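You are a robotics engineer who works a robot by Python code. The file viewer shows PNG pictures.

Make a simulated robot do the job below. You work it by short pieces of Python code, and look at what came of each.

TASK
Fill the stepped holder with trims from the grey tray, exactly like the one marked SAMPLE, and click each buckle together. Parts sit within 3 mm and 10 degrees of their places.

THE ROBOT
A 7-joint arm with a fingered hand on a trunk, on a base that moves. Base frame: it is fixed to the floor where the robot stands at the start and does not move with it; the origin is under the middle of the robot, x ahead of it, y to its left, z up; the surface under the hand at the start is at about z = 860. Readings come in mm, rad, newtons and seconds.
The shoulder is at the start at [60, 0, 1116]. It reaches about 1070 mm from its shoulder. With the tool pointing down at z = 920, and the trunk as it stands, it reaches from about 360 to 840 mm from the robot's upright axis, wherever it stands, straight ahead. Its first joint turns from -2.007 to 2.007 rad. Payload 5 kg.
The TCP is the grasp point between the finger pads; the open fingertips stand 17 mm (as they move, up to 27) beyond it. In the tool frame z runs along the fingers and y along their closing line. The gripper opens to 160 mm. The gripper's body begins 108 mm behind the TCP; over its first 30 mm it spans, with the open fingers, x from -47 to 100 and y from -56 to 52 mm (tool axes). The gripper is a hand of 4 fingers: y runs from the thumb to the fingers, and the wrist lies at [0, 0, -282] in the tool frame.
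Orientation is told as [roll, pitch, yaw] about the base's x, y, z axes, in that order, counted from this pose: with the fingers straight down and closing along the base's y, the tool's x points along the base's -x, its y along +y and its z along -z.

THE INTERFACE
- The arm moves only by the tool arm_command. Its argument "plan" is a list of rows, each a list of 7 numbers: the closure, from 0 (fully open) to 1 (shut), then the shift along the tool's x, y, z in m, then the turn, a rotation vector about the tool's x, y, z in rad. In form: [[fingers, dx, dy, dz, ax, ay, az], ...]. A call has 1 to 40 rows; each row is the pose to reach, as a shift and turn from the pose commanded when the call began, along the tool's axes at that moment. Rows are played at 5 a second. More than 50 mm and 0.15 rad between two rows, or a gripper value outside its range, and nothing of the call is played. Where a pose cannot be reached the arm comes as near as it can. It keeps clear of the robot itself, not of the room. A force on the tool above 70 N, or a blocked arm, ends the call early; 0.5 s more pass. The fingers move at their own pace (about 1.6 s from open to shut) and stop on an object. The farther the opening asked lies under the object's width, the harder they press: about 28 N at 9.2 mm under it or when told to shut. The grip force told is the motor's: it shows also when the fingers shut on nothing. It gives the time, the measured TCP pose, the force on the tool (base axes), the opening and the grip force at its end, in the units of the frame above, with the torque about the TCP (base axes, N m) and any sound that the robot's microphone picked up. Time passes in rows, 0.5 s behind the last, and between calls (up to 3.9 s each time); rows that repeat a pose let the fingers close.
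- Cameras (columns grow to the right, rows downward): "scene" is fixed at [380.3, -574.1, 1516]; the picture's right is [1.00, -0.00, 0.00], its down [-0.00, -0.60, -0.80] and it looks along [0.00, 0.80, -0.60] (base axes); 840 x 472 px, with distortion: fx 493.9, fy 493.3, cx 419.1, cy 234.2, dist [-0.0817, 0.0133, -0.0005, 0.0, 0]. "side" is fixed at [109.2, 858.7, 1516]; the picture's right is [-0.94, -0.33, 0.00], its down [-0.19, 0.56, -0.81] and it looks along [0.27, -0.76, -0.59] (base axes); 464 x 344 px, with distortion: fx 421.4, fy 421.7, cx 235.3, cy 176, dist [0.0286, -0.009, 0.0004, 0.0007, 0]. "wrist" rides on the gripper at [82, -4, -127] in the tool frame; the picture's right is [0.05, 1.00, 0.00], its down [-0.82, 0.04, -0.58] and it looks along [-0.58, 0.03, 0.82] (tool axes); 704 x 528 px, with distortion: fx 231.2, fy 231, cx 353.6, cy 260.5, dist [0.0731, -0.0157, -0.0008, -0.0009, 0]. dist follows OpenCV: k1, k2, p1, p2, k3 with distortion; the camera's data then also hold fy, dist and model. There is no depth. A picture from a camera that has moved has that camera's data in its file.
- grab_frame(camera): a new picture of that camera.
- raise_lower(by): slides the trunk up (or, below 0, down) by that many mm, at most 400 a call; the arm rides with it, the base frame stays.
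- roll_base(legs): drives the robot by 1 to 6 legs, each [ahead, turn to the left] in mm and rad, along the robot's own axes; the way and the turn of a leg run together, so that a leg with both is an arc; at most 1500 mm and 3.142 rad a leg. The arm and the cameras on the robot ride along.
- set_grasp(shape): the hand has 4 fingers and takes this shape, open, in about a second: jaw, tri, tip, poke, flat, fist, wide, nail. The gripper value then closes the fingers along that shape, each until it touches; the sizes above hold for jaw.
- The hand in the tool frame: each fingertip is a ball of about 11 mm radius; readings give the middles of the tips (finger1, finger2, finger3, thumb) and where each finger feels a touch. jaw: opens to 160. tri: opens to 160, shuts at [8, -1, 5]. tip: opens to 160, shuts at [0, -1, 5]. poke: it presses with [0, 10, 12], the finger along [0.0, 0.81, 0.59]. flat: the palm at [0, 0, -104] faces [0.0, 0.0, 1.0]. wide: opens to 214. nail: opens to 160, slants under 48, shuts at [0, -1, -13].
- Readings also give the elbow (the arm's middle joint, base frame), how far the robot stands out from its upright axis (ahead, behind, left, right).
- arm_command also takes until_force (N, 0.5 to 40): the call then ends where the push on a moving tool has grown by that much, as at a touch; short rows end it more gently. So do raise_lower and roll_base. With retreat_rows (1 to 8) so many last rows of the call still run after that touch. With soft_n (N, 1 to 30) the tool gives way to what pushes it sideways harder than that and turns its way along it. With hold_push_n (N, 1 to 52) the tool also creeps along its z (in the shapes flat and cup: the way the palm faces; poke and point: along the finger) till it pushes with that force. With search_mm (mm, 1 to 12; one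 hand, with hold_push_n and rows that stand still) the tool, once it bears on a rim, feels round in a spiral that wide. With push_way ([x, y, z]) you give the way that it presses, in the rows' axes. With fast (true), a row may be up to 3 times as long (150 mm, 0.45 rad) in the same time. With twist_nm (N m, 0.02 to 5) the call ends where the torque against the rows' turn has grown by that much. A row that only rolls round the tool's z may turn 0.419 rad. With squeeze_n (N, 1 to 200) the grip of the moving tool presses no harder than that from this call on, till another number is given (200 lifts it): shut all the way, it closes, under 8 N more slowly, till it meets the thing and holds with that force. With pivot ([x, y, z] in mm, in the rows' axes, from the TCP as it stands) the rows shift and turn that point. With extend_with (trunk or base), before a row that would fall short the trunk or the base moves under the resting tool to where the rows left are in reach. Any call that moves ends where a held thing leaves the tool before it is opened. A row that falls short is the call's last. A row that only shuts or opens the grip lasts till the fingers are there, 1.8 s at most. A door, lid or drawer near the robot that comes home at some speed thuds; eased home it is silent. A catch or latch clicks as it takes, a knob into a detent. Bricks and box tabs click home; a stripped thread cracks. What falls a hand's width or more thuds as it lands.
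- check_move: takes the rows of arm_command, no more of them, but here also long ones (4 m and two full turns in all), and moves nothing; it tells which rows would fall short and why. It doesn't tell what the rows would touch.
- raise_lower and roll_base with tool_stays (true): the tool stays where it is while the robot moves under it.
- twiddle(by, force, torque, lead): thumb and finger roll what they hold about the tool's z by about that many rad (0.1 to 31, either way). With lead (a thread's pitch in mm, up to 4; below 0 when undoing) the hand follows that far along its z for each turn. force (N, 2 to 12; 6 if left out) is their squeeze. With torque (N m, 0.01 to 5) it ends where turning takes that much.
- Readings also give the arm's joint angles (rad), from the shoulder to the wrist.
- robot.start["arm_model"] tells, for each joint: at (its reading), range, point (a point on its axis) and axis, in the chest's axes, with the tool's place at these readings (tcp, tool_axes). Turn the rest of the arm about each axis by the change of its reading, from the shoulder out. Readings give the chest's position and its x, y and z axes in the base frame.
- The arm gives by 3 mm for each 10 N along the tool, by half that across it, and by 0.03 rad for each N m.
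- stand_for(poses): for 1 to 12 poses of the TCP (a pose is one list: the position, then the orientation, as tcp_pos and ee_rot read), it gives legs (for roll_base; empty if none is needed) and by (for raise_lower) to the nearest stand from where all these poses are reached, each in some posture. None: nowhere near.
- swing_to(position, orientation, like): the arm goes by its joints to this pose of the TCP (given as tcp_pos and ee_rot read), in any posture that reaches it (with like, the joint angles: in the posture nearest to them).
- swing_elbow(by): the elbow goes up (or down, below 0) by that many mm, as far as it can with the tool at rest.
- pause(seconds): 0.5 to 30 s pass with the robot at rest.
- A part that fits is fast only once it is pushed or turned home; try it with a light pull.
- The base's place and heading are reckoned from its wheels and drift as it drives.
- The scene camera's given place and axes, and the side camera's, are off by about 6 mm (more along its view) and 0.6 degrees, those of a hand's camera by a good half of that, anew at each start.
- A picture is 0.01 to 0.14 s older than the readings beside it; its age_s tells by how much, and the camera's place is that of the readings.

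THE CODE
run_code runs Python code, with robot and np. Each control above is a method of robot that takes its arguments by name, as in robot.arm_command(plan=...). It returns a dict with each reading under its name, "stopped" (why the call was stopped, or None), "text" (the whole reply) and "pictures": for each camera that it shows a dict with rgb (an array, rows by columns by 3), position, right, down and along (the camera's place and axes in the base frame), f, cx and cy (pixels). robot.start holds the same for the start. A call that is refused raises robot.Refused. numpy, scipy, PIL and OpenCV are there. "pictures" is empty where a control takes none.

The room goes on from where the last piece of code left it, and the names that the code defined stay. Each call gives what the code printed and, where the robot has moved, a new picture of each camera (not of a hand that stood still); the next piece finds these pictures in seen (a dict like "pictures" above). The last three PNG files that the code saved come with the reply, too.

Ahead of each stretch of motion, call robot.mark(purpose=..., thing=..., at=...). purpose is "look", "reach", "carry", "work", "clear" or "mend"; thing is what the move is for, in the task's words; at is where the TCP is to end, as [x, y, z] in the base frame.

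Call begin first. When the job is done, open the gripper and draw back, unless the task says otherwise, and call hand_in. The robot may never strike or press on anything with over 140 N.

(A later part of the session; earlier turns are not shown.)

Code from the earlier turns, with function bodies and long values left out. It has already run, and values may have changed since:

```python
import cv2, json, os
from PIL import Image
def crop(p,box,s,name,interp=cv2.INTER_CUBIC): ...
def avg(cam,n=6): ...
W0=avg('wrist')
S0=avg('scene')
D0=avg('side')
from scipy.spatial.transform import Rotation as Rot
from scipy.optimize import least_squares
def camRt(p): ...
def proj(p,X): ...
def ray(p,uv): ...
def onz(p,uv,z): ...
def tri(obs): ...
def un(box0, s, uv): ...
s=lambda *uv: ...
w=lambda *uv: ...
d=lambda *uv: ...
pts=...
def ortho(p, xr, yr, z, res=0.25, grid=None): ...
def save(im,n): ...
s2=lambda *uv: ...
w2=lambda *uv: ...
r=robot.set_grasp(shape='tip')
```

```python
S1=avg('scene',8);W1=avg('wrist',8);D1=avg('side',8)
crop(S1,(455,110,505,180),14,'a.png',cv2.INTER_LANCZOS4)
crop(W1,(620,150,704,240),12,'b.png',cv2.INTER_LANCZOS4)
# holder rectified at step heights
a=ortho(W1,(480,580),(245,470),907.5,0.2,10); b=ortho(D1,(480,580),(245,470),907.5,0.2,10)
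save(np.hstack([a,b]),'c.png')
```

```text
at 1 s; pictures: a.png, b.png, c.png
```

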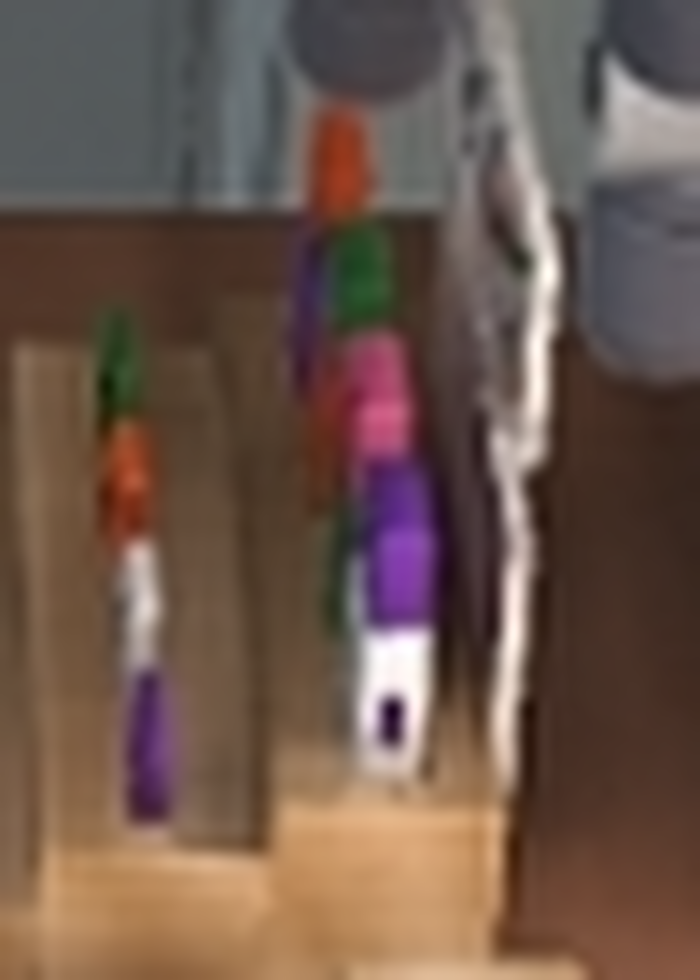

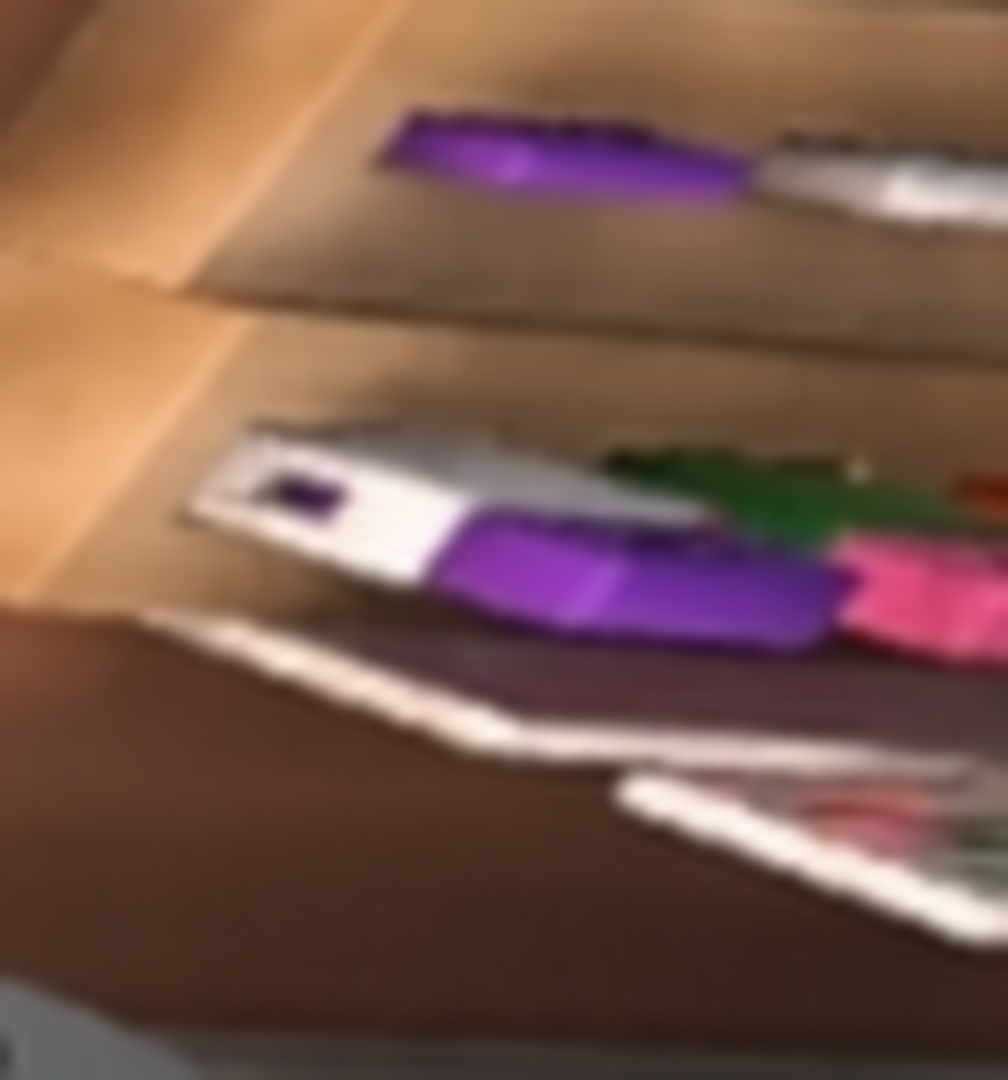

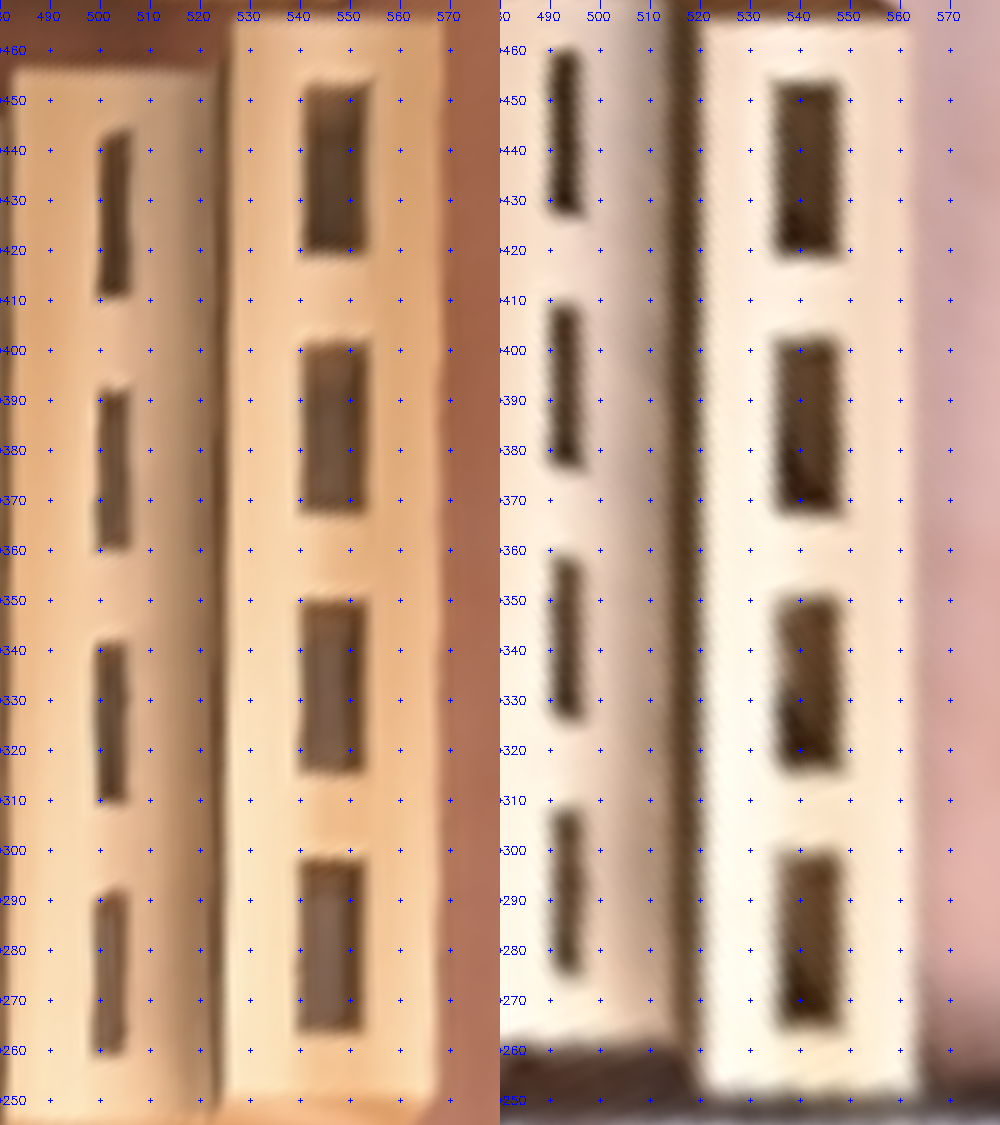

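```python
s3=lambda *uv:(S1,un((455,110),14,uv)); w3=lambda *uv:(W1,un((620,150),12,uv)); d3=lambda *uv:(D1,un((0,270),9,uv))
for k,o in {'bot f':[s3(362,780),w3(250,430),d3(582,378)],'bot b':[s3(425,780),w3(185,510)],'junc f':[s3(368,628),w3(475,510),d3(535,285)],'junc b':[s3(432,628),w3(425,585)],'top f':[s3(375,535),w3(625,560),d3(512,212)],'top b':[s3(437,535),w3(570,622)],
 'slid bot':[s3(150,825),w3(395,145),d3(755,475)],'slid top':[s3(152,760),w3(520,160),d3(735,432)]}.items(): print(k,*tri(o))
# table corners, tray rim
for k,o in {'table corner near':[(S1,(402.5,428)),(W1,(200.5,14.5)),(D1,(271,146))],'table corner far':[(S1,(600,424)),(W1,(249,218))],}.items(): print(k,*tri(o))
crop(S1,(540,0,840,472),2.2,'a.png');crop(W1,(0,100,704,528),1.6,'b.png');crop(D1,(0,0,300,344),3,'c.png')
```

```text
bot f [535.11 532.92 907.31] [array([-1.1,  0.8]), array([ 0.3, -0.6]), array([-2.4, -1.1])]
bot b [547.32 527.82 912.01] [array([-0.4,  0.1]), array([-0.3,  0.7])]
junc f [535.45 534.61 936.97] [array([-0.6,  0.9]), array([ 1.1, -1.2]), array([-2.3, -1.2])]
junc b [547.09 531.2  941.02] [array([-0.3,  0.1]), array([-0.2,  0.5])]
top f [535.43 533.41 956.14] [array([-0.5,  0.9]), array([ 1.2, -1.2]), array([-2.1, -1.1])]
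top b [545.27 526.71 961.41] [array([-0.5,  0.2]), array([-0.3,  1. ])]
slid bot [498.27 534.94 897.04] [array([-0.7,  0.7]), array([ 0.8, -1.6]), array([-2.6, -1.1])]
slid top [497.85 535.74 910.8 ] [array([-0.7,  0.4]), array([ 0.1, -1.1]), array([-2.2, -0.9])]
table corner near [ 356.3  -168.99  858.31] [array([-0.2, -0.2]), array([0.1, 1. ]), array([0.2, 0.1])]
table corner far [ 648.44 -169.87  863.14] [array([-0.3,  0.1]), array([0. , 0.3])]
at 1 s; pictures: a.png, b.png, c.png
```

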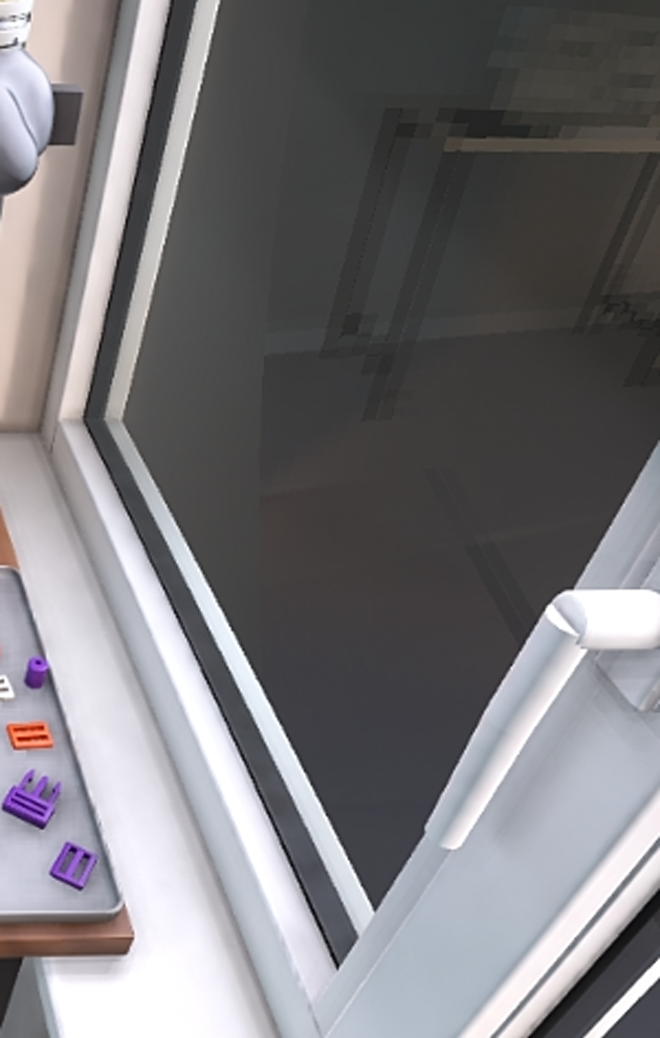

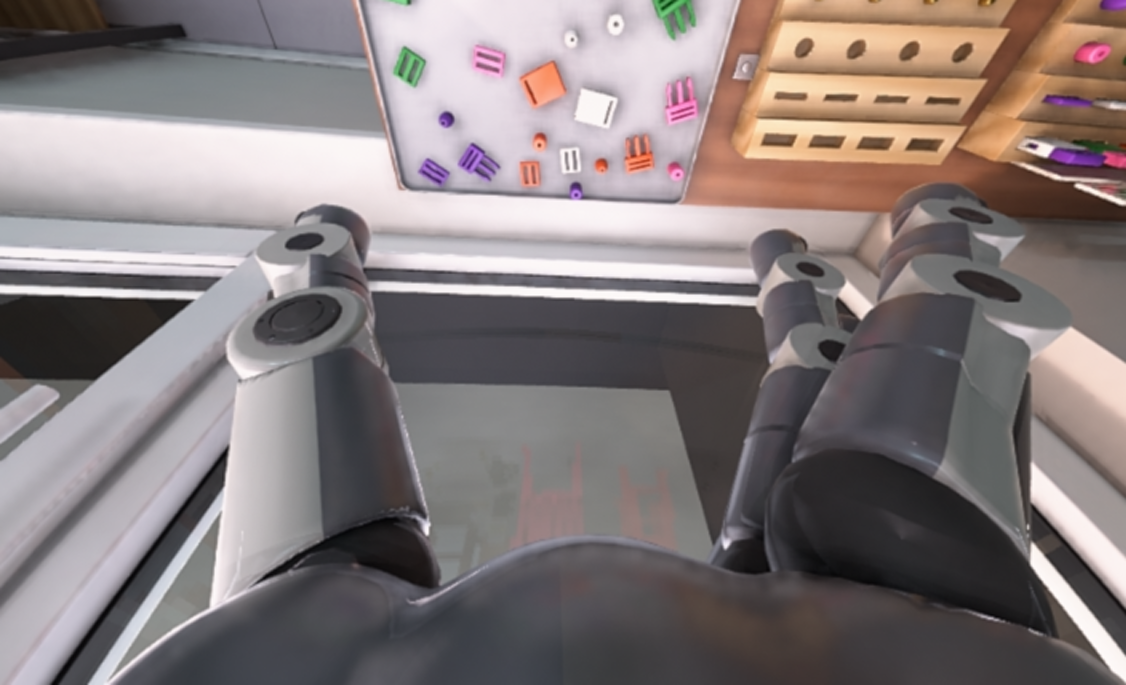

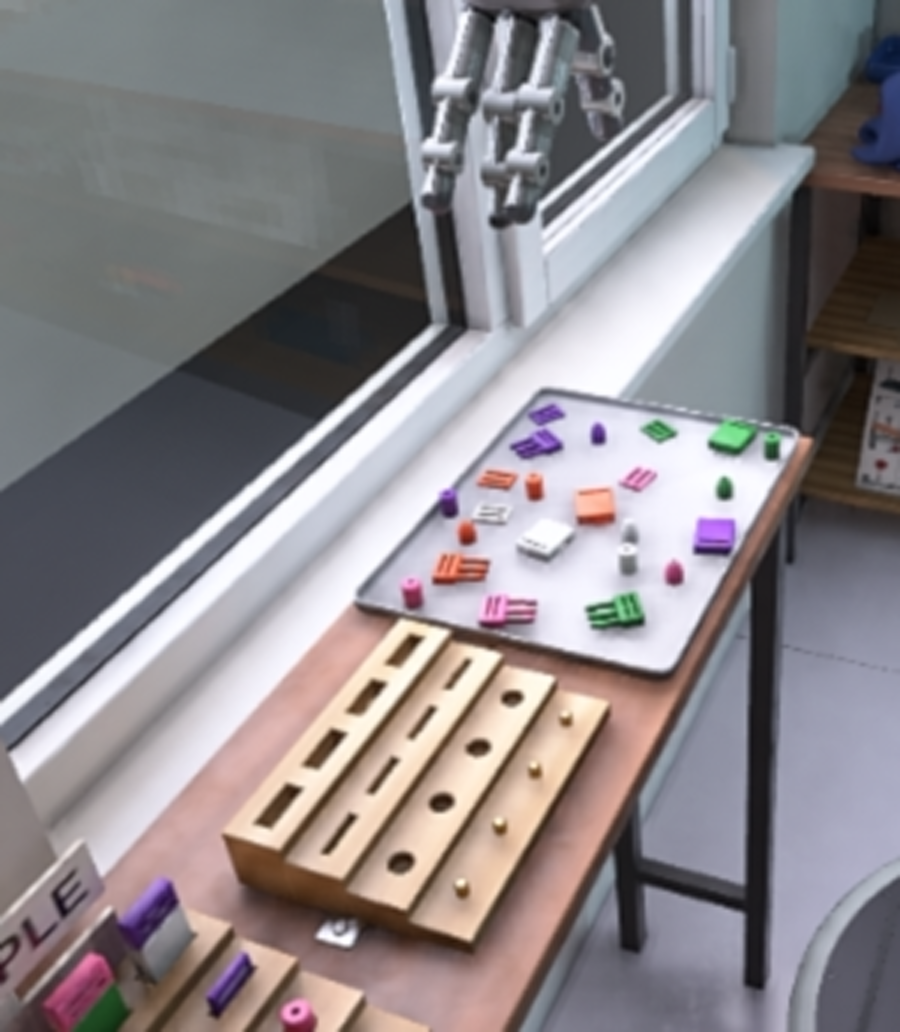

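```python
s4=lambda *uv:(S1,un((540,0),2.2,uv)); w4=lambda *uv:(W1,un((0,100),1.6,uv)); d4=lambda *uv:(D1,un((0,0),3,uv))
for k,o in {'handle tip':[s4(446,842),w4(48,393)],'glass corner -y':[s4(375,915),d4(433,323)],'frame bottom mullion':[s4(318,1030),d4(520,327)],'sill corner +y':[s4(40,432),w4(853,252)],'tray far -y':[(S1,(597,413)),d4(545,391)],
 'tray near +y':[(S1,(414,258)),d4(668,672)],'tray near -y':[(S1,(411,414)),d4(798,431)]}.items(): print(k,*tri(o))
print(onz(D1,un((0,0),3,(50,840)),800),onz(D1,un((0,0),3,(812,150)),800))
# sign corners
print(tri([d3(245,92),w3(625,790),s3(548,455)]),tri([d3(330,292),w3(495,738),s3(500,450)]))
```

```text
handle tip [ 678.52 -307.72 1148.44] [array([ 1.4, -1. ]), array([ 0.1, -1.4])]
glass corner -y [ 788.26 -190.99  905.15] [array([-3.7,  2.1]), array([-1.5, -1.1])]
frame bottom mullion [ 725.7  -256.51  882.26] [array([-7.5,  3.6]), array([-2.9, -1.8])]
sill corner +y [740.36 506.05 832.2 ] [array([-1. ,  0.7]), array([0.2, 1.2])]
tray far -y [ 643.38 -155.7   867.51] [array([-2.6,  1.2]), array([-1.2, -0.7])]
tray near +y [369.5  206.45 873.15] [array([-0.8,  0.2]), array([-0.7, -0.2])]
tray near -y [ 369.49 -155.18  872.99] [array([ 0.3, -0.1]), array([0.2, 0. ])]
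[752.43 441.91 800.  ] [  616.64 -1113.01   800.  ]
(array([568.24, 539.45, 973.68]), [array([5.4, 2.7]), array([-0.2,  4.5]), array([ 0.6, -0.9])]) (array([560.66, 554.13, 952.72]), [array([-3. , -2.8]), array([ 9.5, -0.9]), array([-0.4,  4.5])])
at 1 s; pictures: none, as the robot has not moved
```

```python
R0=np.diag([-1.,1,-1])
def rpy2R(e): return Rot.from_euler('xyz',e).as_matrix()@R0
def R2rpy(R): return Rot.from_matrix(R@R0.T).as_euler('xyz')
AM=robot.start['arm_model'];CH=np.array([0.1,0.8,1115.5])
def fk(q,ch=None):
    ch=CH if ch is None else ch
    R=np.eye(3);t=np.zeros(3);pts=[];axs=[]
    for i in range(7):
        a=np.array(AM['axis'][i]);a=a/np.linalg.norm(a);p=np.array(AM['point'][i])
        pts.append(R@p+t+ch);axs.append(R@a)
        Ri=Rot.from_rotvec(a*(q[i]-AM['at'][i])).as_matrix()
        t=t+R@(p-Ri@p);R=R@Ri
    return R@np.array(AM['tcp'])+t+ch,R@np.array(AM['tool_axes']).T,np.array(pts),np.array(axs)
last=r
def pose(r): return np.array(r['tcp_pos'],float),rpy2R(r['ee_rot'])
def totool(p,r):
    t,R=pose(r);q=dict(p);q['position']=R.T@(p['position']-t)
    for k in('right','down','along'):q[k]=R.T@p[k]
    return q
WT=totool(W1,r);print({k:v for k,v in WT.items() if k!='rgb'})
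def onx(p,uv,x):
    c,v=ray(p,uv);return c+v*((x-c[0])/v[0])
for n,uv,x in[('th pip',(183,300),15),('th dip',(191,251),13),('f1 pip',(618,278),43),('f1 dip',(606,235),42),('f2 dip',(508,269),12),('f2 pip',(522,318),13)]:
    print(n,onx(WT,uv,x))
im=W1['rgb'].copy();im=cv2.resize(im,None,fx=2,fy=2,interpolation=cv2.INTER_CUBIC)
def sph_outline(p,C,rad):
    c=camRt(p)[1];v=np.array(C,float)-c;D=np.linalg.norm(v);v/=D
    a=np.cross(v,[0.3,0.5,0.8]);a/=np.linalg.norm(a);b=np.cross(v,a);th=np.linspace(0,2*np.pi,48)
    rr=rad*np.sqrt(1-(rad/D)**2);cc=c+v*(D-rad*rad/D)
    return proj(p,cc+rr*(np.cos(th)[:,None]*a+np.sin(th)[:,None]*b))
for C in r['fingertips']:
    cv2.polylines(im,[np.round((sph_outline(WT,C,11)+0.5)*2-0.5).astype(np.int32)],True,(0,255,0),1)
save(im[380:760,240:1380],'a.png')
print(fk(r['joint angles'])[:3])
print(robot.check_move(plan=[[0,0,0,0.1,0,0,0]]))
```

```text
{'position': array([  81.4 ,   -2.95, -127.41]), 'right': array([0.05, 1.  , 0.  ]), 'down': array([-0.82,  0.04, -0.58]), 'along': array([-0.58,  0.03,  0.82]), 'f': 231.2, 'cx': 353.6, 'cy': 260.5, 'fy': 231.0, 'dist': array([ 0.07, -0.02, -0.  , -0.  ,  0.  ]), 'model': 'radial', 'age_s': 0.108, 'std': np.float32(8.991613)}
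th pip [ 15.   -63.06 -63.36]
th dip [ 13.   -80.33 -28.17]
f1 pip [ 43.    70.36 -75.96]
f1 dip [ 42.    91.64 -48.59]
f2 dip [ 12.    79.41 -30.73]
f2 pip [ 13.    65.94 -64.36]
(array([ 505.38,   43.79, 1195.18]), array([[-1.,  0.,  0.],
       [ 0.,  1.,  0.],
       [-0.,  0., -1.]]), array([[  60.1 ,    0.7 , 1015.6 ],
       [  60.1 ,    0.7 , 1115.6 ],
       [  64.07,    0.09, 1231.6 ],
       [ 112.74,    2.69, 1500.87],
       [ 242.56,   16.08, 1519.71],
       [ 505.01,   43.77, 1476.88],
       [ 505.11,   43.77, 1406.88]]))
{'stopped': None, 'text': 'every row is in reach\nfingertips at the last pose, as now bent (base frame): [[475.0, 167.0, 1109.0], [505.0, 134.0, 1088.0], [535.0, 167.0, 1109.0], [505.0, -49.0, 1091.0]]', 'every row is in reach': '', 'fingertips at the last pose, as now bent (base frame)': [[475.0, 167.0, 1109.0], [505.0, 134.0, 1088.0], [535.0, 167.0, 1109.0], [505.0, -49.0, 1091.0]], 'pictures': {}}
at 1 s; pictures: scene, wrist, side, a.png
```

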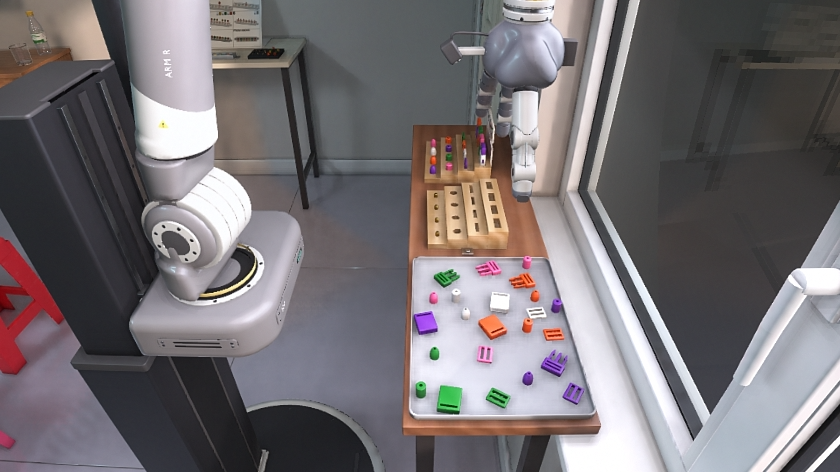

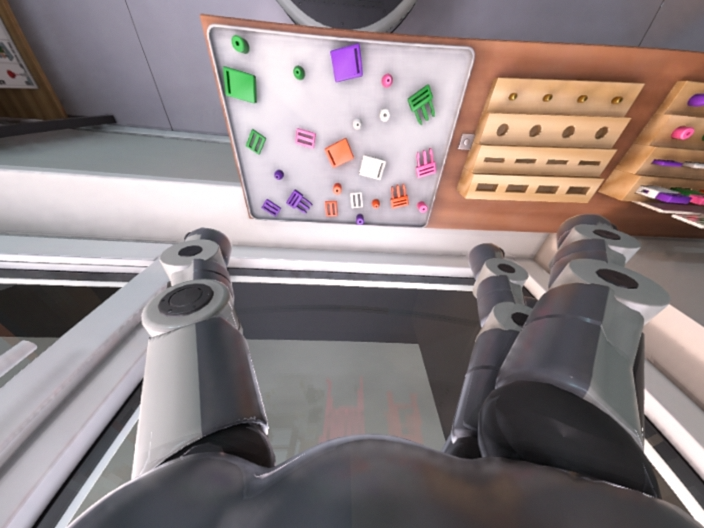

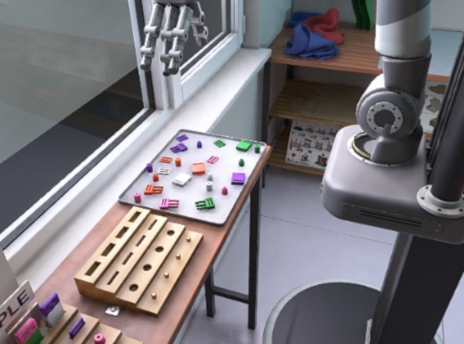

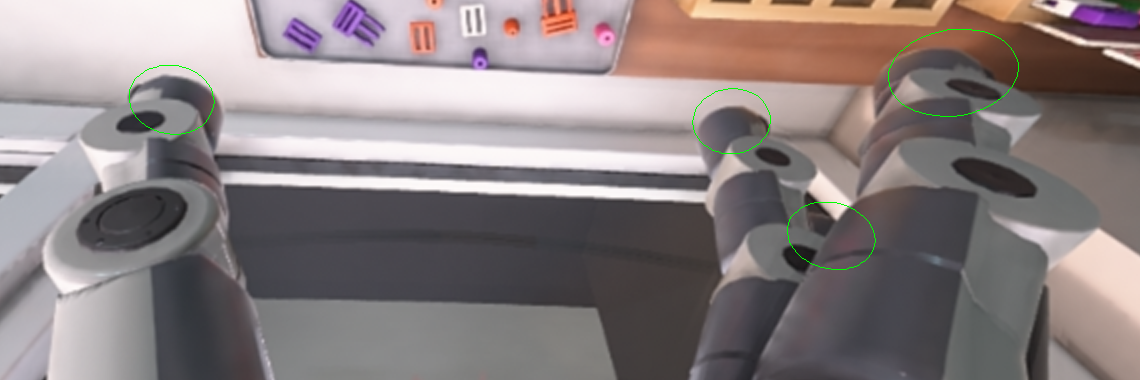

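```python
import pickle,time
D2R=np.pi/180
class St: pass
G=St(); G.cmd=np.array([504.4,43.8,1195.3,0,0,0,0.0]); G.last=r; G.views=[]; G.log=[]
def PR(v): return np.array(v[:3],float),rpy2R(np.array(v[3:6])*D2R)
def clo(w): return float(np.clip(1-w/160.,0,1))
def dense(wps,blend=30.):
    wps=[np.array(w,float) for w in wps]
    def L(a,b): return max(np.linalg.norm(a[:3]-b[:3]),np.linalg.norm(a[3:6]-b[3:6])*5.5,1e-6)
    out=[wps[0]]
    bl=blend if hasattr(blend,'__len__') else [blend]*len(wps)
    def seg(a,b):
        n=int(L(a,b)/0.5)+2
        for s_ in np.linspace(0,1,n)[1:]: out.append(a+(b-a)*s_)
    for i in range(1,len(wps)-1):
        a,b,c=wps[i-1:i+2]
        f1=min(bl[i-1]/L(a,b),0.5 if i>1 else 0.9);f2=min(bl[i-1]/L(b,c),0.5 if i<len(wps)-2 else 0.9)
        p=b+(a-b)*f1;q=b+(c-b)*f2
        seg(out[-1],p)
        for s_ in np.linspace(0,1,120)[1:]: out.append((1-s_)**2*p+2*s_*(1-s_)*b+s_*s_*q)
    seg(out[-1],wps[-1])
    return np.array(out)
def timed(wps,blend=30.,v=44.,w=7.6,v0=0.22,v1=0.15,acc=0.25):
    P=dense(wps,blend);d=np.diff(P,axis=0)
    Rs=Rot.from_euler('xyz',P[:,3:6]*D2R);ang=(Rs[:-1].inv()*Rs[1:]).magnitude()/D2R
    ds=np.maximum(np.maximum(np.linalg.norm(d[:,:3],axis=1)/v,ang/w),1e-7)
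    S=np.r_[0,np.cumsum(ds)]
    sp=np.minimum(1,np.minimum(np.sqrt(v0**2+2*acc*S),np.sqrt(v1**2+2*acc*0.7*(S[-1]-S))))
    T=np.r_[0,np.cumsum(ds/(0.5*(sp[1:]+sp[:-1])))]
    n=max(1,int(np.ceil(T[-1])));ts=np.linspace(0,T[-1],n+1)[1:]
    return np.stack([np.interp(ts,T,P[:,k]) for k in range(7)],1)
def torows(P,base=None):
    t0,Rb=PR(G.cmd if base is None else base);rows=[];prev=np.zeros(3)
    for v in P:
        t,R=PR(v);rv=Rot.from_matrix(Rb.T@R).as_rotvec();a=np.linalg.norm(rv)
        if a>1e-6:
            alt=rv*(a-2*np.pi)/a
            if np.linalg.norm(alt-prev)<np.linalg.norm(rv-prev): rv=alt
        prev=rv;rows.append([float(np.clip(v[6],0,1)),*map(float,Rb.T@(t-t0)/1000),*map(float,rv)])
    return rows
def meas(r=None):
    r=r or G.last;e=np.array(r['ee_rot'])/D2R
    cands=[e,np.array([e[0]+180,180-e[1],e[2]+180])]
    cands=[c+360*np.round((G.cmd[3:6]-c)/360) for c in cands]
    e=min(cands,key=lambda c:np.abs(c-G.cmd[3:6]).sum())
    return np.r_[r['tcp_pos'],e]
KNOWN={'stopped','text','time_s','tcp_pos','ee_rot','wrist_force','ft_torque','width','grip_force','shape','fingertips','joint angles','elbow','trunk travel left (down, up)','robot x, y, heading','stands out','chest position','chest axes','pictures'}
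def show(r):
    m=meas(r)
    print('t',r['time_s'],'stop:',r['stopped'],'| meas',m,'err',m-G.cmd[:6],'\n  F',r['wrist_force'],'T',r['ft_torque'],'w',r['width'],'gf',r['grip_force'],'tips',r['fingertips'],'\n  q',r['joint angles'],'chest',r['chest position'][2],{k:v for k,v in r.items() if k not in KNOWN})
def play(P,check=True,quiet=False,**kw):
    P=np.atleast_2d(np.array(P,float))
    chunks=[P] if len(P)<=40 else np.array_split(P,int(np.ceil(len(P)/40)))
    for C in chunks:
        rows=torows(C)
        if check:
            c=robot.check_move(plan=rows)
            if 'every row is in reach' not in c['text']: print(c['text']);raise RuntimeError('reach')
        r=robot.arm_command(plan=rows,**kw);G.last=r;G.cmd=C[-1].copy()
        if r['stopped'] or 'hold_push_n' in kw or 'soft_n' in kw:
            G.cmd[:3]=meas(r)[:3]
        G.log.append((C,kw,{k:v for k,v in r.items() if k!='pictures'}))
        if not quiet or r['stopped']: show(r)
        if r['stopped']: break
    return r
def go(*wps,blend=30.,v=44.,w=7.6,v0=0.22,v1=0.15,hold=0,**kw):
    P=timed([G.cmd]+list(wps),blend,v,w,v0,v1)
    if hold: P=np.vstack([P]+[P[-1:]]*hold)
    return play(P,**kw)
def snap(n=4,cam='wrist'):
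    fs=[]
    for i in range(n):
        rr=robot.grab_frame(camera=cam);p=rr['pictures'][cam];fs.append(p['rgb'].astype(np.float32))
    q=dict(p);q['rgb']=np.clip(np.mean(fs,0)+0.5,0,255).astype(np.uint8)
    q['r']={k:v for k,v in G.last.items() if k!='pictures'};q['cmd']=G.cmd.copy()
    if cam=='wrist': G.views.append(q);q['id']=len(G.views)-1
    return q
W1['r']={k:v for k,v in r.items() if k!='pictures'};W1['cmd']=G.cmd.copy();W1['id']=0;G.views.append(W1)
robot.mark(purpose='reach',thing='purple cord end',at=[551,-92,885])
r=go([551,-92,985,0,0,15,clo(30)],[551,-92,935,0,0,15,clo(30)],blend=60)
V=snap()
im=cv2.resize(V['rgb'],None,fx=2,fy=2,interpolation=cv2.INTER_CUBIC);VT=totool(V,r)
for C in r['fingertips']:
    cv2.polylines(im,[np.round((sph_outline(VT,C,11)+0.5)*2-0.5).astype(np.int32)],True,(0,255,0),1)
save(im,'a.png');print({k:v for k,v in VT.items() if k in('position','right','down','along')})
```

```text
t 3.6 stop: None | meas [551.4  -91.6  936.     0.11   0.17  14.9 ] err [ 0.4   0.4   1.    0.11  0.17 -0.1 ] 
  F [-0.2, 0.2, -0.4] T [-0.01, 0.01, -0.02] w 34.2 gf 0.1 tips [[29.8, 120.3, -12.3], [-0.4, 22.6, 6.4], [-30.7, 121.4, -12.1], [0.2, -31.7, 3.8]] 
  q [0.314, 0.405, 0.155, 1.922, -0.337, 0.963, -2.203] chest 1115.0 {"joints allow a turn about the tool's z of": [6.283, -1.222]}
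{'position': array([  81.88,   -3.11, -126.16]), 'right': array([ 0.05,  1.  , -0.  ]), 'down': array([-0.82,  0.04, -0.58]), 'along': array([-0.58,  0.03,  0.82])}
at 4 s; pictures: scene, wrist, side, a.png
```

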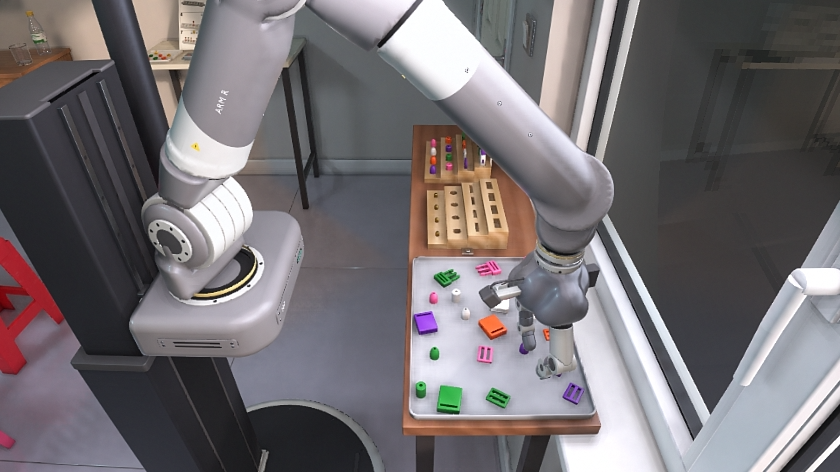

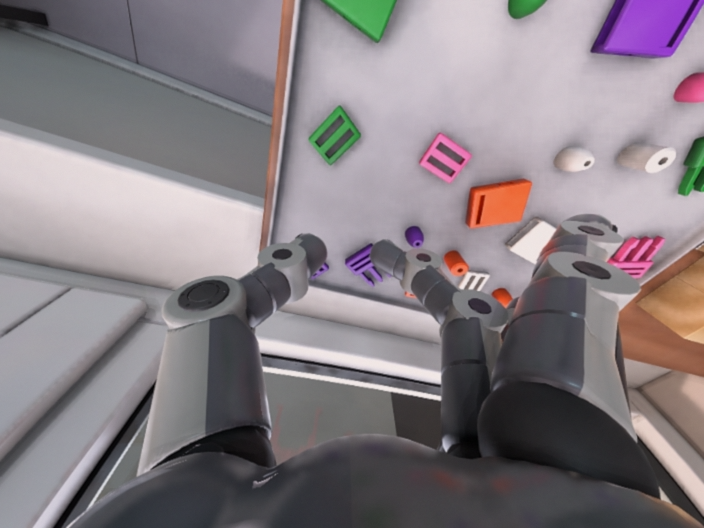

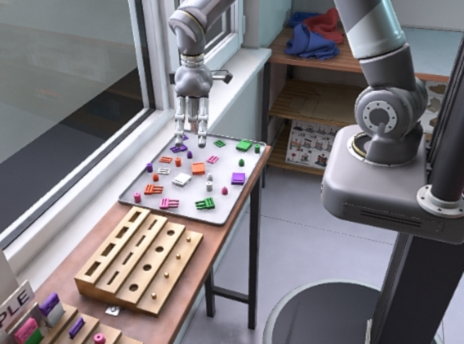

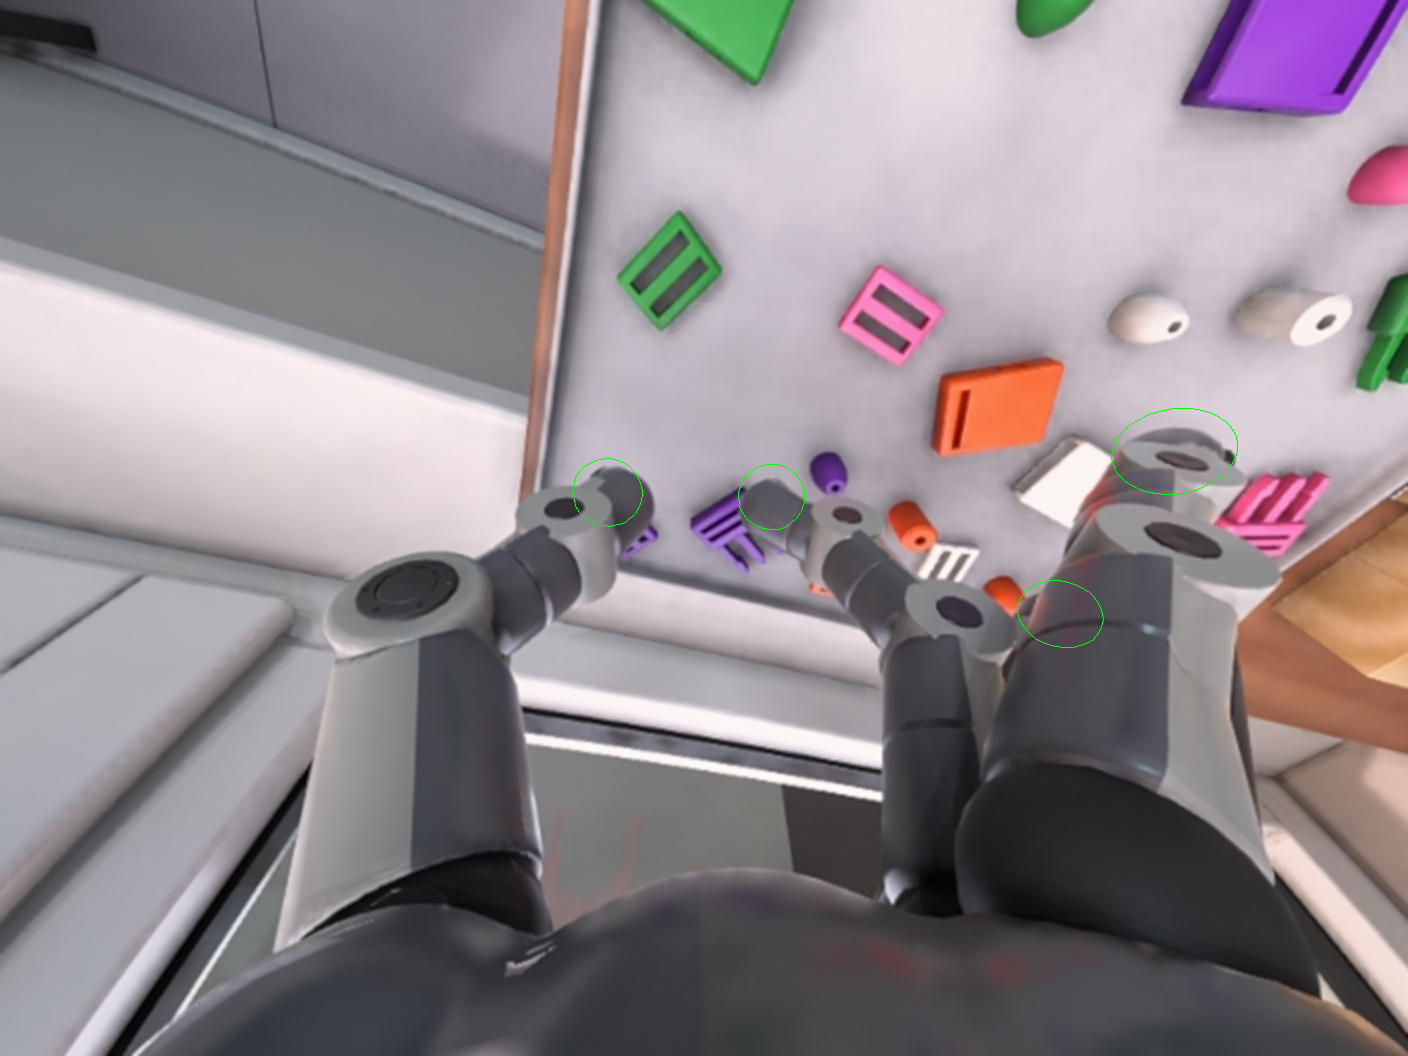

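```python
S2=snap(4,'scene');D2=snap(4,'side')
crop(S2,(400,250,610,430),5,'a.png')
save(ortho(V,(350,660),(-170,210),868,0.33,20),'b.png')
crop(V,(280,200,480,320),6,'c.png')
```

```text
at 4 s; pictures: a.png, b.png, c.png
```

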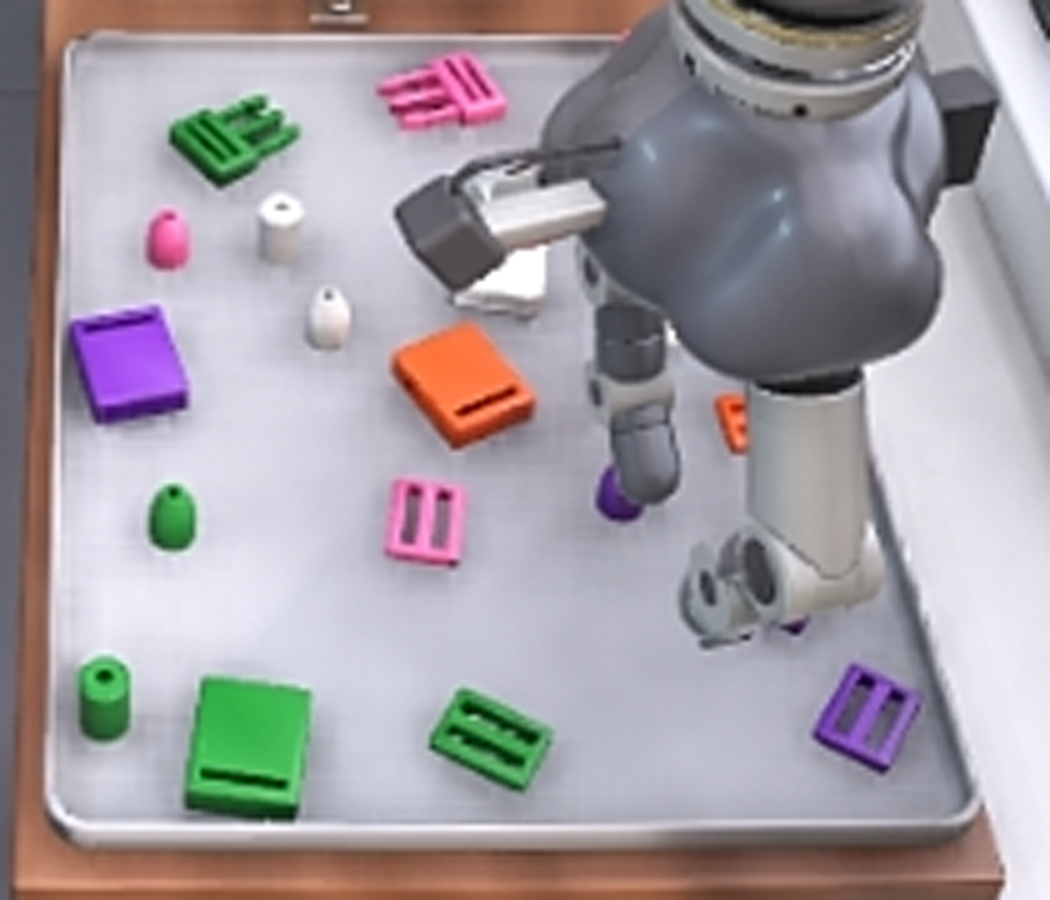

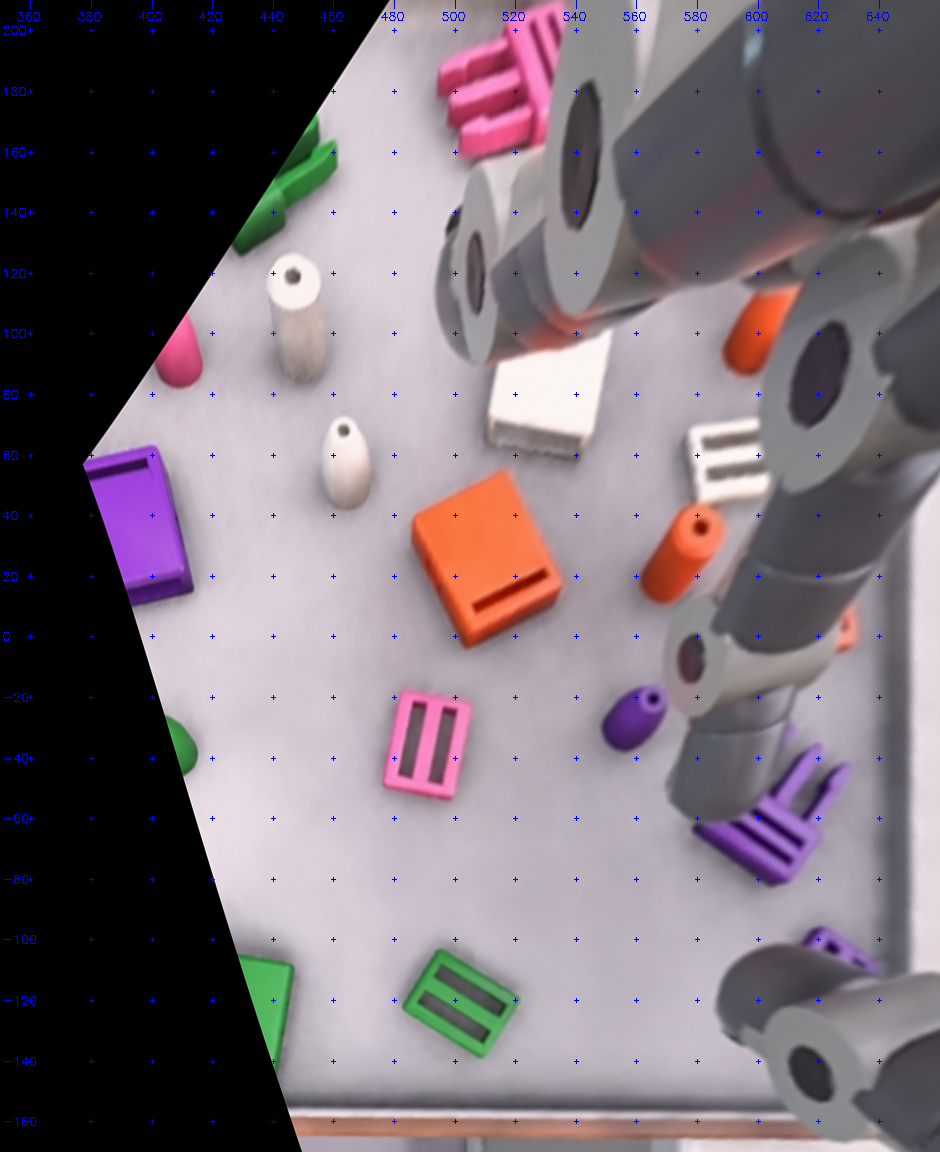

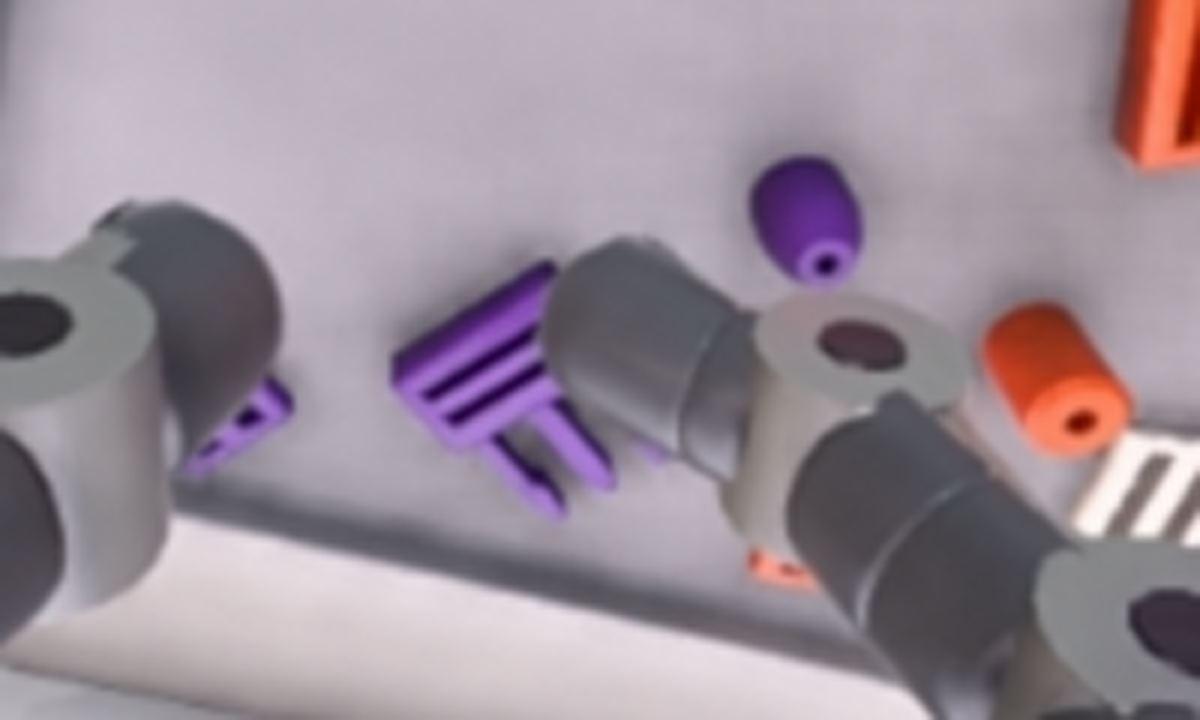

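```python
rr=robot.grab_frame(camera='wrist');print(rr['text']);print({k:v for k,v in rr['pictures']['wrist'].items() if k!='rgb'})
print({k:v for k,v in r['pictures']['wrist'].items() if k!='rgb'} if r['pictures'] else None)
print(r['text'])
```

```text
taken
{'position': array([ 473.5, -115.8, 1062.4]), 'right': array([-0.31,  0.95,  0.  ]), 'down': array([0.78, 0.25, 0.58]), 'along': array([ 0.55,  0.18, -0.82]), 'f': 231.2, 'cx': 353.6, 'cy': 260.5, 'fy': 231.0, 'dist': array([ 0.07, -0.02, -0.  , -0.  ,  0.  ]), 'model': 'radial', 'age_s': 0.137}
None
time_s: 3.6
tcp_pos: [551.4, -91.6, 936.0]
ee_rot: [0.002, 0.003, 0.26]
wrist_force: [-0.2, 0.2, -0.4]
ft_torque: [-0.01, 0.01, -0.02]
width: 34.2
grip_force: 0.1
shape: tip
fingertips: [[29.8, 120.3, -12.3], [-0.4, 22.6, 6.4], [-30.7, 121.4, -12.1], [0.2, -31.7, 3.8]]
joint angles: [0.314, 0.405, 0.155, 1.922, -0.337, 0.963, -2.203]
elbow: [243.8, -54.2, 1453.5]
joints allow a turn about the tool's z of: [6.283, -1.222]
trunk travel left (down, up): [-725.0, 265.0]
robot x, y, heading: [1.0, -1.4, 0.0]
stands out: [613.0, 302.0, 345.0, 345.0]
chest position: [0.1, 0.8, 1115.0]
chest axes: [[1.0, 0.0, 0.0], [0.0, 1.0, -0.0001], [0.0, 0.0001, 1.0]]
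at 4 s; pictures: none, as the robot has not moved
```

```python
CAM_T=np.array([82.,-4,-127])
CAM_R=np.array([WT['right'],WT['down'],WT['along']])
G.cal={'wrist':np.zeros(6),'scene':np.zeros(6),'side':np.zeros(6)}
def kind(p): return {231.2:'wrist',493.9:'scene',421.4:'side'}[p['f']]
def C(p,cal=None):
    cal=(cal or G.cal)[kind(p)];R,c=camRt(p);q=dict(p)
    q['position']=c+R.T@cal[:3];R2=Rot.from_rotvec(cal[3:]*D2R).as_matrix()@R
    q['right'],q['down'],q['along']=R2
    return q
def darkc(p,uv,rad=3,it=3):
    g=p['rgb'].astype(np.float32).sum(2);uv=np.array(uv,float)
    for i in range(it):
        o=np.arange(-rad,rad+0.01,0.25);U,Vv=np.meshgrid(uv[0]+o,uv[1]+o)
        z=cv2.remap(g,U.astype(np.float32),Vv.astype(np.float32),cv2.INTER_CUBIC);m=np.hypot(U-uv[0],Vv-uv[1])<=rad
        lo=z[m].min();hi=np.percentile(z[m],70);wt=np.clip((lo+0.6*(hi-lo))-z,0,None)*m
        uv=np.array([(wt*U).sum(),(wt*Vv).sum()])/wt.sum()
    return uv
v1=lambda *uv:(V,un((0,0),2,uv))
dk=lambda o,rad=2.2:(o[0],darkc(o[0],o[1],rad))
PT={k:[(W1 if p is W0 else p,uv) for p,uv in o] for k,o in pts.items() if not k.startswith('pin')}
w2=lambda *uv:(W1,un((195,10),4,uv))
PT.update({'wcyl':[dk(s2(281,206)),dk(w2(760,421)),dk(v1(1326,322),5)],'wbell':[dk(s2(328,293),1.6),dk(w2(651,459)),dk(v1(1174,327),4)],
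'ocyl':[dk(s2(642,352)),dk(w2(569,722),1.6),dk(v1(920,540),3)],
'gcyl':[dk(s2(104,676)),dk(w2(170,133))],'gbell':[dk(s2(174,491),1.6),dk(w2(409,249))],'pbell':[dk(s2(169,215),1.6),dk(w2(773,282))],
'pslid':[s2(427,520),w2(443,513),v1(890,315)],'gslid':[s2(492,735),w2(245,527),v1(669,270)],
'gsockc2':[s2(312,687),w2(245,372),v1(756,84)],
'osock1':[s2(391,355),w2(606,511),v1(1064,366)],'osock2':[s2(536,401),w2(558,630),v1(939,457)],'osock3':[s2(474,321),w2(636,592),v1(1046,444)],
'vplug':[s2(797,622),w2(367,768),(V,un((280,200),6,(395,375)))]})
def pointBA(PT,extra=None):
    keys=list(PT);X0=np.array([tri(PT[k])[0] for k in keys])
    def res(x):
        cal={'wrist':x[:6],'scene':x[6:12],'side':x[12:18]};X=x[18:].reshape(-1,3);o=[];cache={}
        for k,Xk in zip(keys,X):
            for p,uv in PT[k]:
                if id(p) not in cache: cache[id(p)]=C(p,cal)
                o+=list((proj(cache[id(p)],Xk)-uv)/0.35)
        o+=list(x[:6]/[2,2,3,.25,.25,.25])+list(x[6:12]/[4,4,6,.4,.4,.4])+list(x[12:18]/[4,4,6,.4,.4,.4])
        return np.array(o)
    s_=least_squares(res,np.r_[np.zeros(18),X0.ravel()],loss='soft_l1')
    cov=np.linalg.inv(s_.jac.T@s_.jac)
    return s_,keys,cov
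s_,keys,cov=pointBA(PT)
print(s_.x[:18].reshape(3,6),np.sqrt(np.diag(cov))[:18].reshape(3,6),np.std(s_.fun)*0.35)
for k,X in zip(keys,s_.x[18:].reshape(-1,3)):print(k,X)
G.cal={'wrist':s_.x[:6],'scene':s_.x[6:12],'side':s_.x[12:18]}
uv=darkc(V,un((280,200),6,(826,263)),2.5);print('vbell',onz(C(V),uv,886),onz(C(V),uv,884))
```

```text
[[ 0.66 -0.31 -1.07  0.03 -0.33  0.3 ]
 [-0.77  1.61  8.94 -0.14  0.09  0.52]
 [-0.49 -1.14 -3.96 -0.04 -0.14 -0.76]] [[1.91 1.86 2.56 0.14 0.14 0.21]
 [3.05 2.89 3.37 0.16 0.22 0.21]
 [3.53 3.65 4.61 0.23 0.21 0.44]] 0.23386242703713805
s1 front -y [396.44 251.1  878.46]
s1 front +y [396.39 465.77 878.32]
s2 front -y [438.25 250.49 889.6 ]
s2 front +y [437.98 466.74 889.98]
s3 front -y [479.13 250.72 900.27]
s3 front +y [479.35 465.73 901.04]
s4 front -y [520.88 249.34 911.47]
s4 front +y [521.73 465.28 911.97]
s4 back -y [562.69 251.56 912.01]
s4 back +y [562.75 465.26 912.47]
h1 [458.77 281.63 890.4 ]
h2 [458.83 333.03 890.23]
h3 [459.01 384.42 890.27]
h4 [459.08 435.8  890.46]
sl1 [500.61 281.27 901.13]
sl2 [500.53 332.77 900.99]
sl3 [500.75 384.21 901.45]
sl4 [500.67 435.54 901.78]
p1 [542.29 281.2  912.25]
p2 [542.51 332.25 912.25]
p3 [542.58 383.84 912.29]
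p4 [542.75 435.41 912.17]
wcyl [447.26  91.99 891.68]
wbell [462.08  50.61 888.09]
ocyl [566.44  19.16 892.43]
gcyl [ 383.17 -114.09  893.09]
gbell [405.36 -39.21 888.43]
pbell [406.05  91.14 887.89]
pslid [487.96 -36.53 871.83]
gslid [ 499.2  -120.35  872.73]
gsockc2 [ 446.66 -108.31  878.51]
osock1 [483.54  33.41 877.89]
osock2 [531.61  13.09 876.27]
osock3 [512.04  47.68 881.46]
vplug [601.78 -80.6  875.8 ]
vbell [555.73 -27.57 886.  ] [556.67 -26.58 884.  ]
at 4 s; pictures: none, as the robot has not moved
```

```python
def tipsbase(r):
    t,R=pose(r);return np.array(r['fingertips'])@R.T+t
def overlay(p,box,s,polys=(),pts=(),name=None,col=(0,255,0)):
    x0,y0,x1,y1=[int(b) for b in box];x0=max(x0,0);y0=max(y0,0)
    im=cv2.resize(np.ascontiguousarray(p['rgb'][y0:y1,x0:x1]),None,fx=s,fy=s,interpolation=cv2.INTER_CUBIC)
    f=lambda uv:np.round(((np.asarray(uv)-[x0,y0]+0.5)*s-0.5)*16).astype(np.int32)
    for pl in polys: cv2.polylines(im,[f(pl)],False,col,1,cv2.LINE_AA,4)
    for q in pts: cv2.circle(im,tuple(map(int,f(q))),24,(255,0,0),-1,cv2.LINE_AA,4)
    if name: save(im,name)
    return im
r0=robot.start
a=overlay(S0,(465,110,545,210),7,[sph_outline(C(S0),c,11) for c in tipsbase(r0)])
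b=overlay(S2,(505,300,585,400),7,[sph_outline(C(S2),c,11) for c in tipsbase(r)])
save(np.hstack([a,b]),'a.png')
a=overlay(D0,(135,20,215,90),7,[sph_outline(C(D0),c,11) for c in tipsbase(r0)])
b=overlay(D2,(155,90,235,160),7,[sph_outline(C(D2),c,11) for c in tipsbase(r)])
save(np.hstack([a,b]),'b.png')
overlay(V,(280,200,480,320),6,[sph_outline(C(V),c,11) for c in tipsbase(r)],name='c.png');
```

```text
at 4 s; pictures: a.png, b.png, c.png
```

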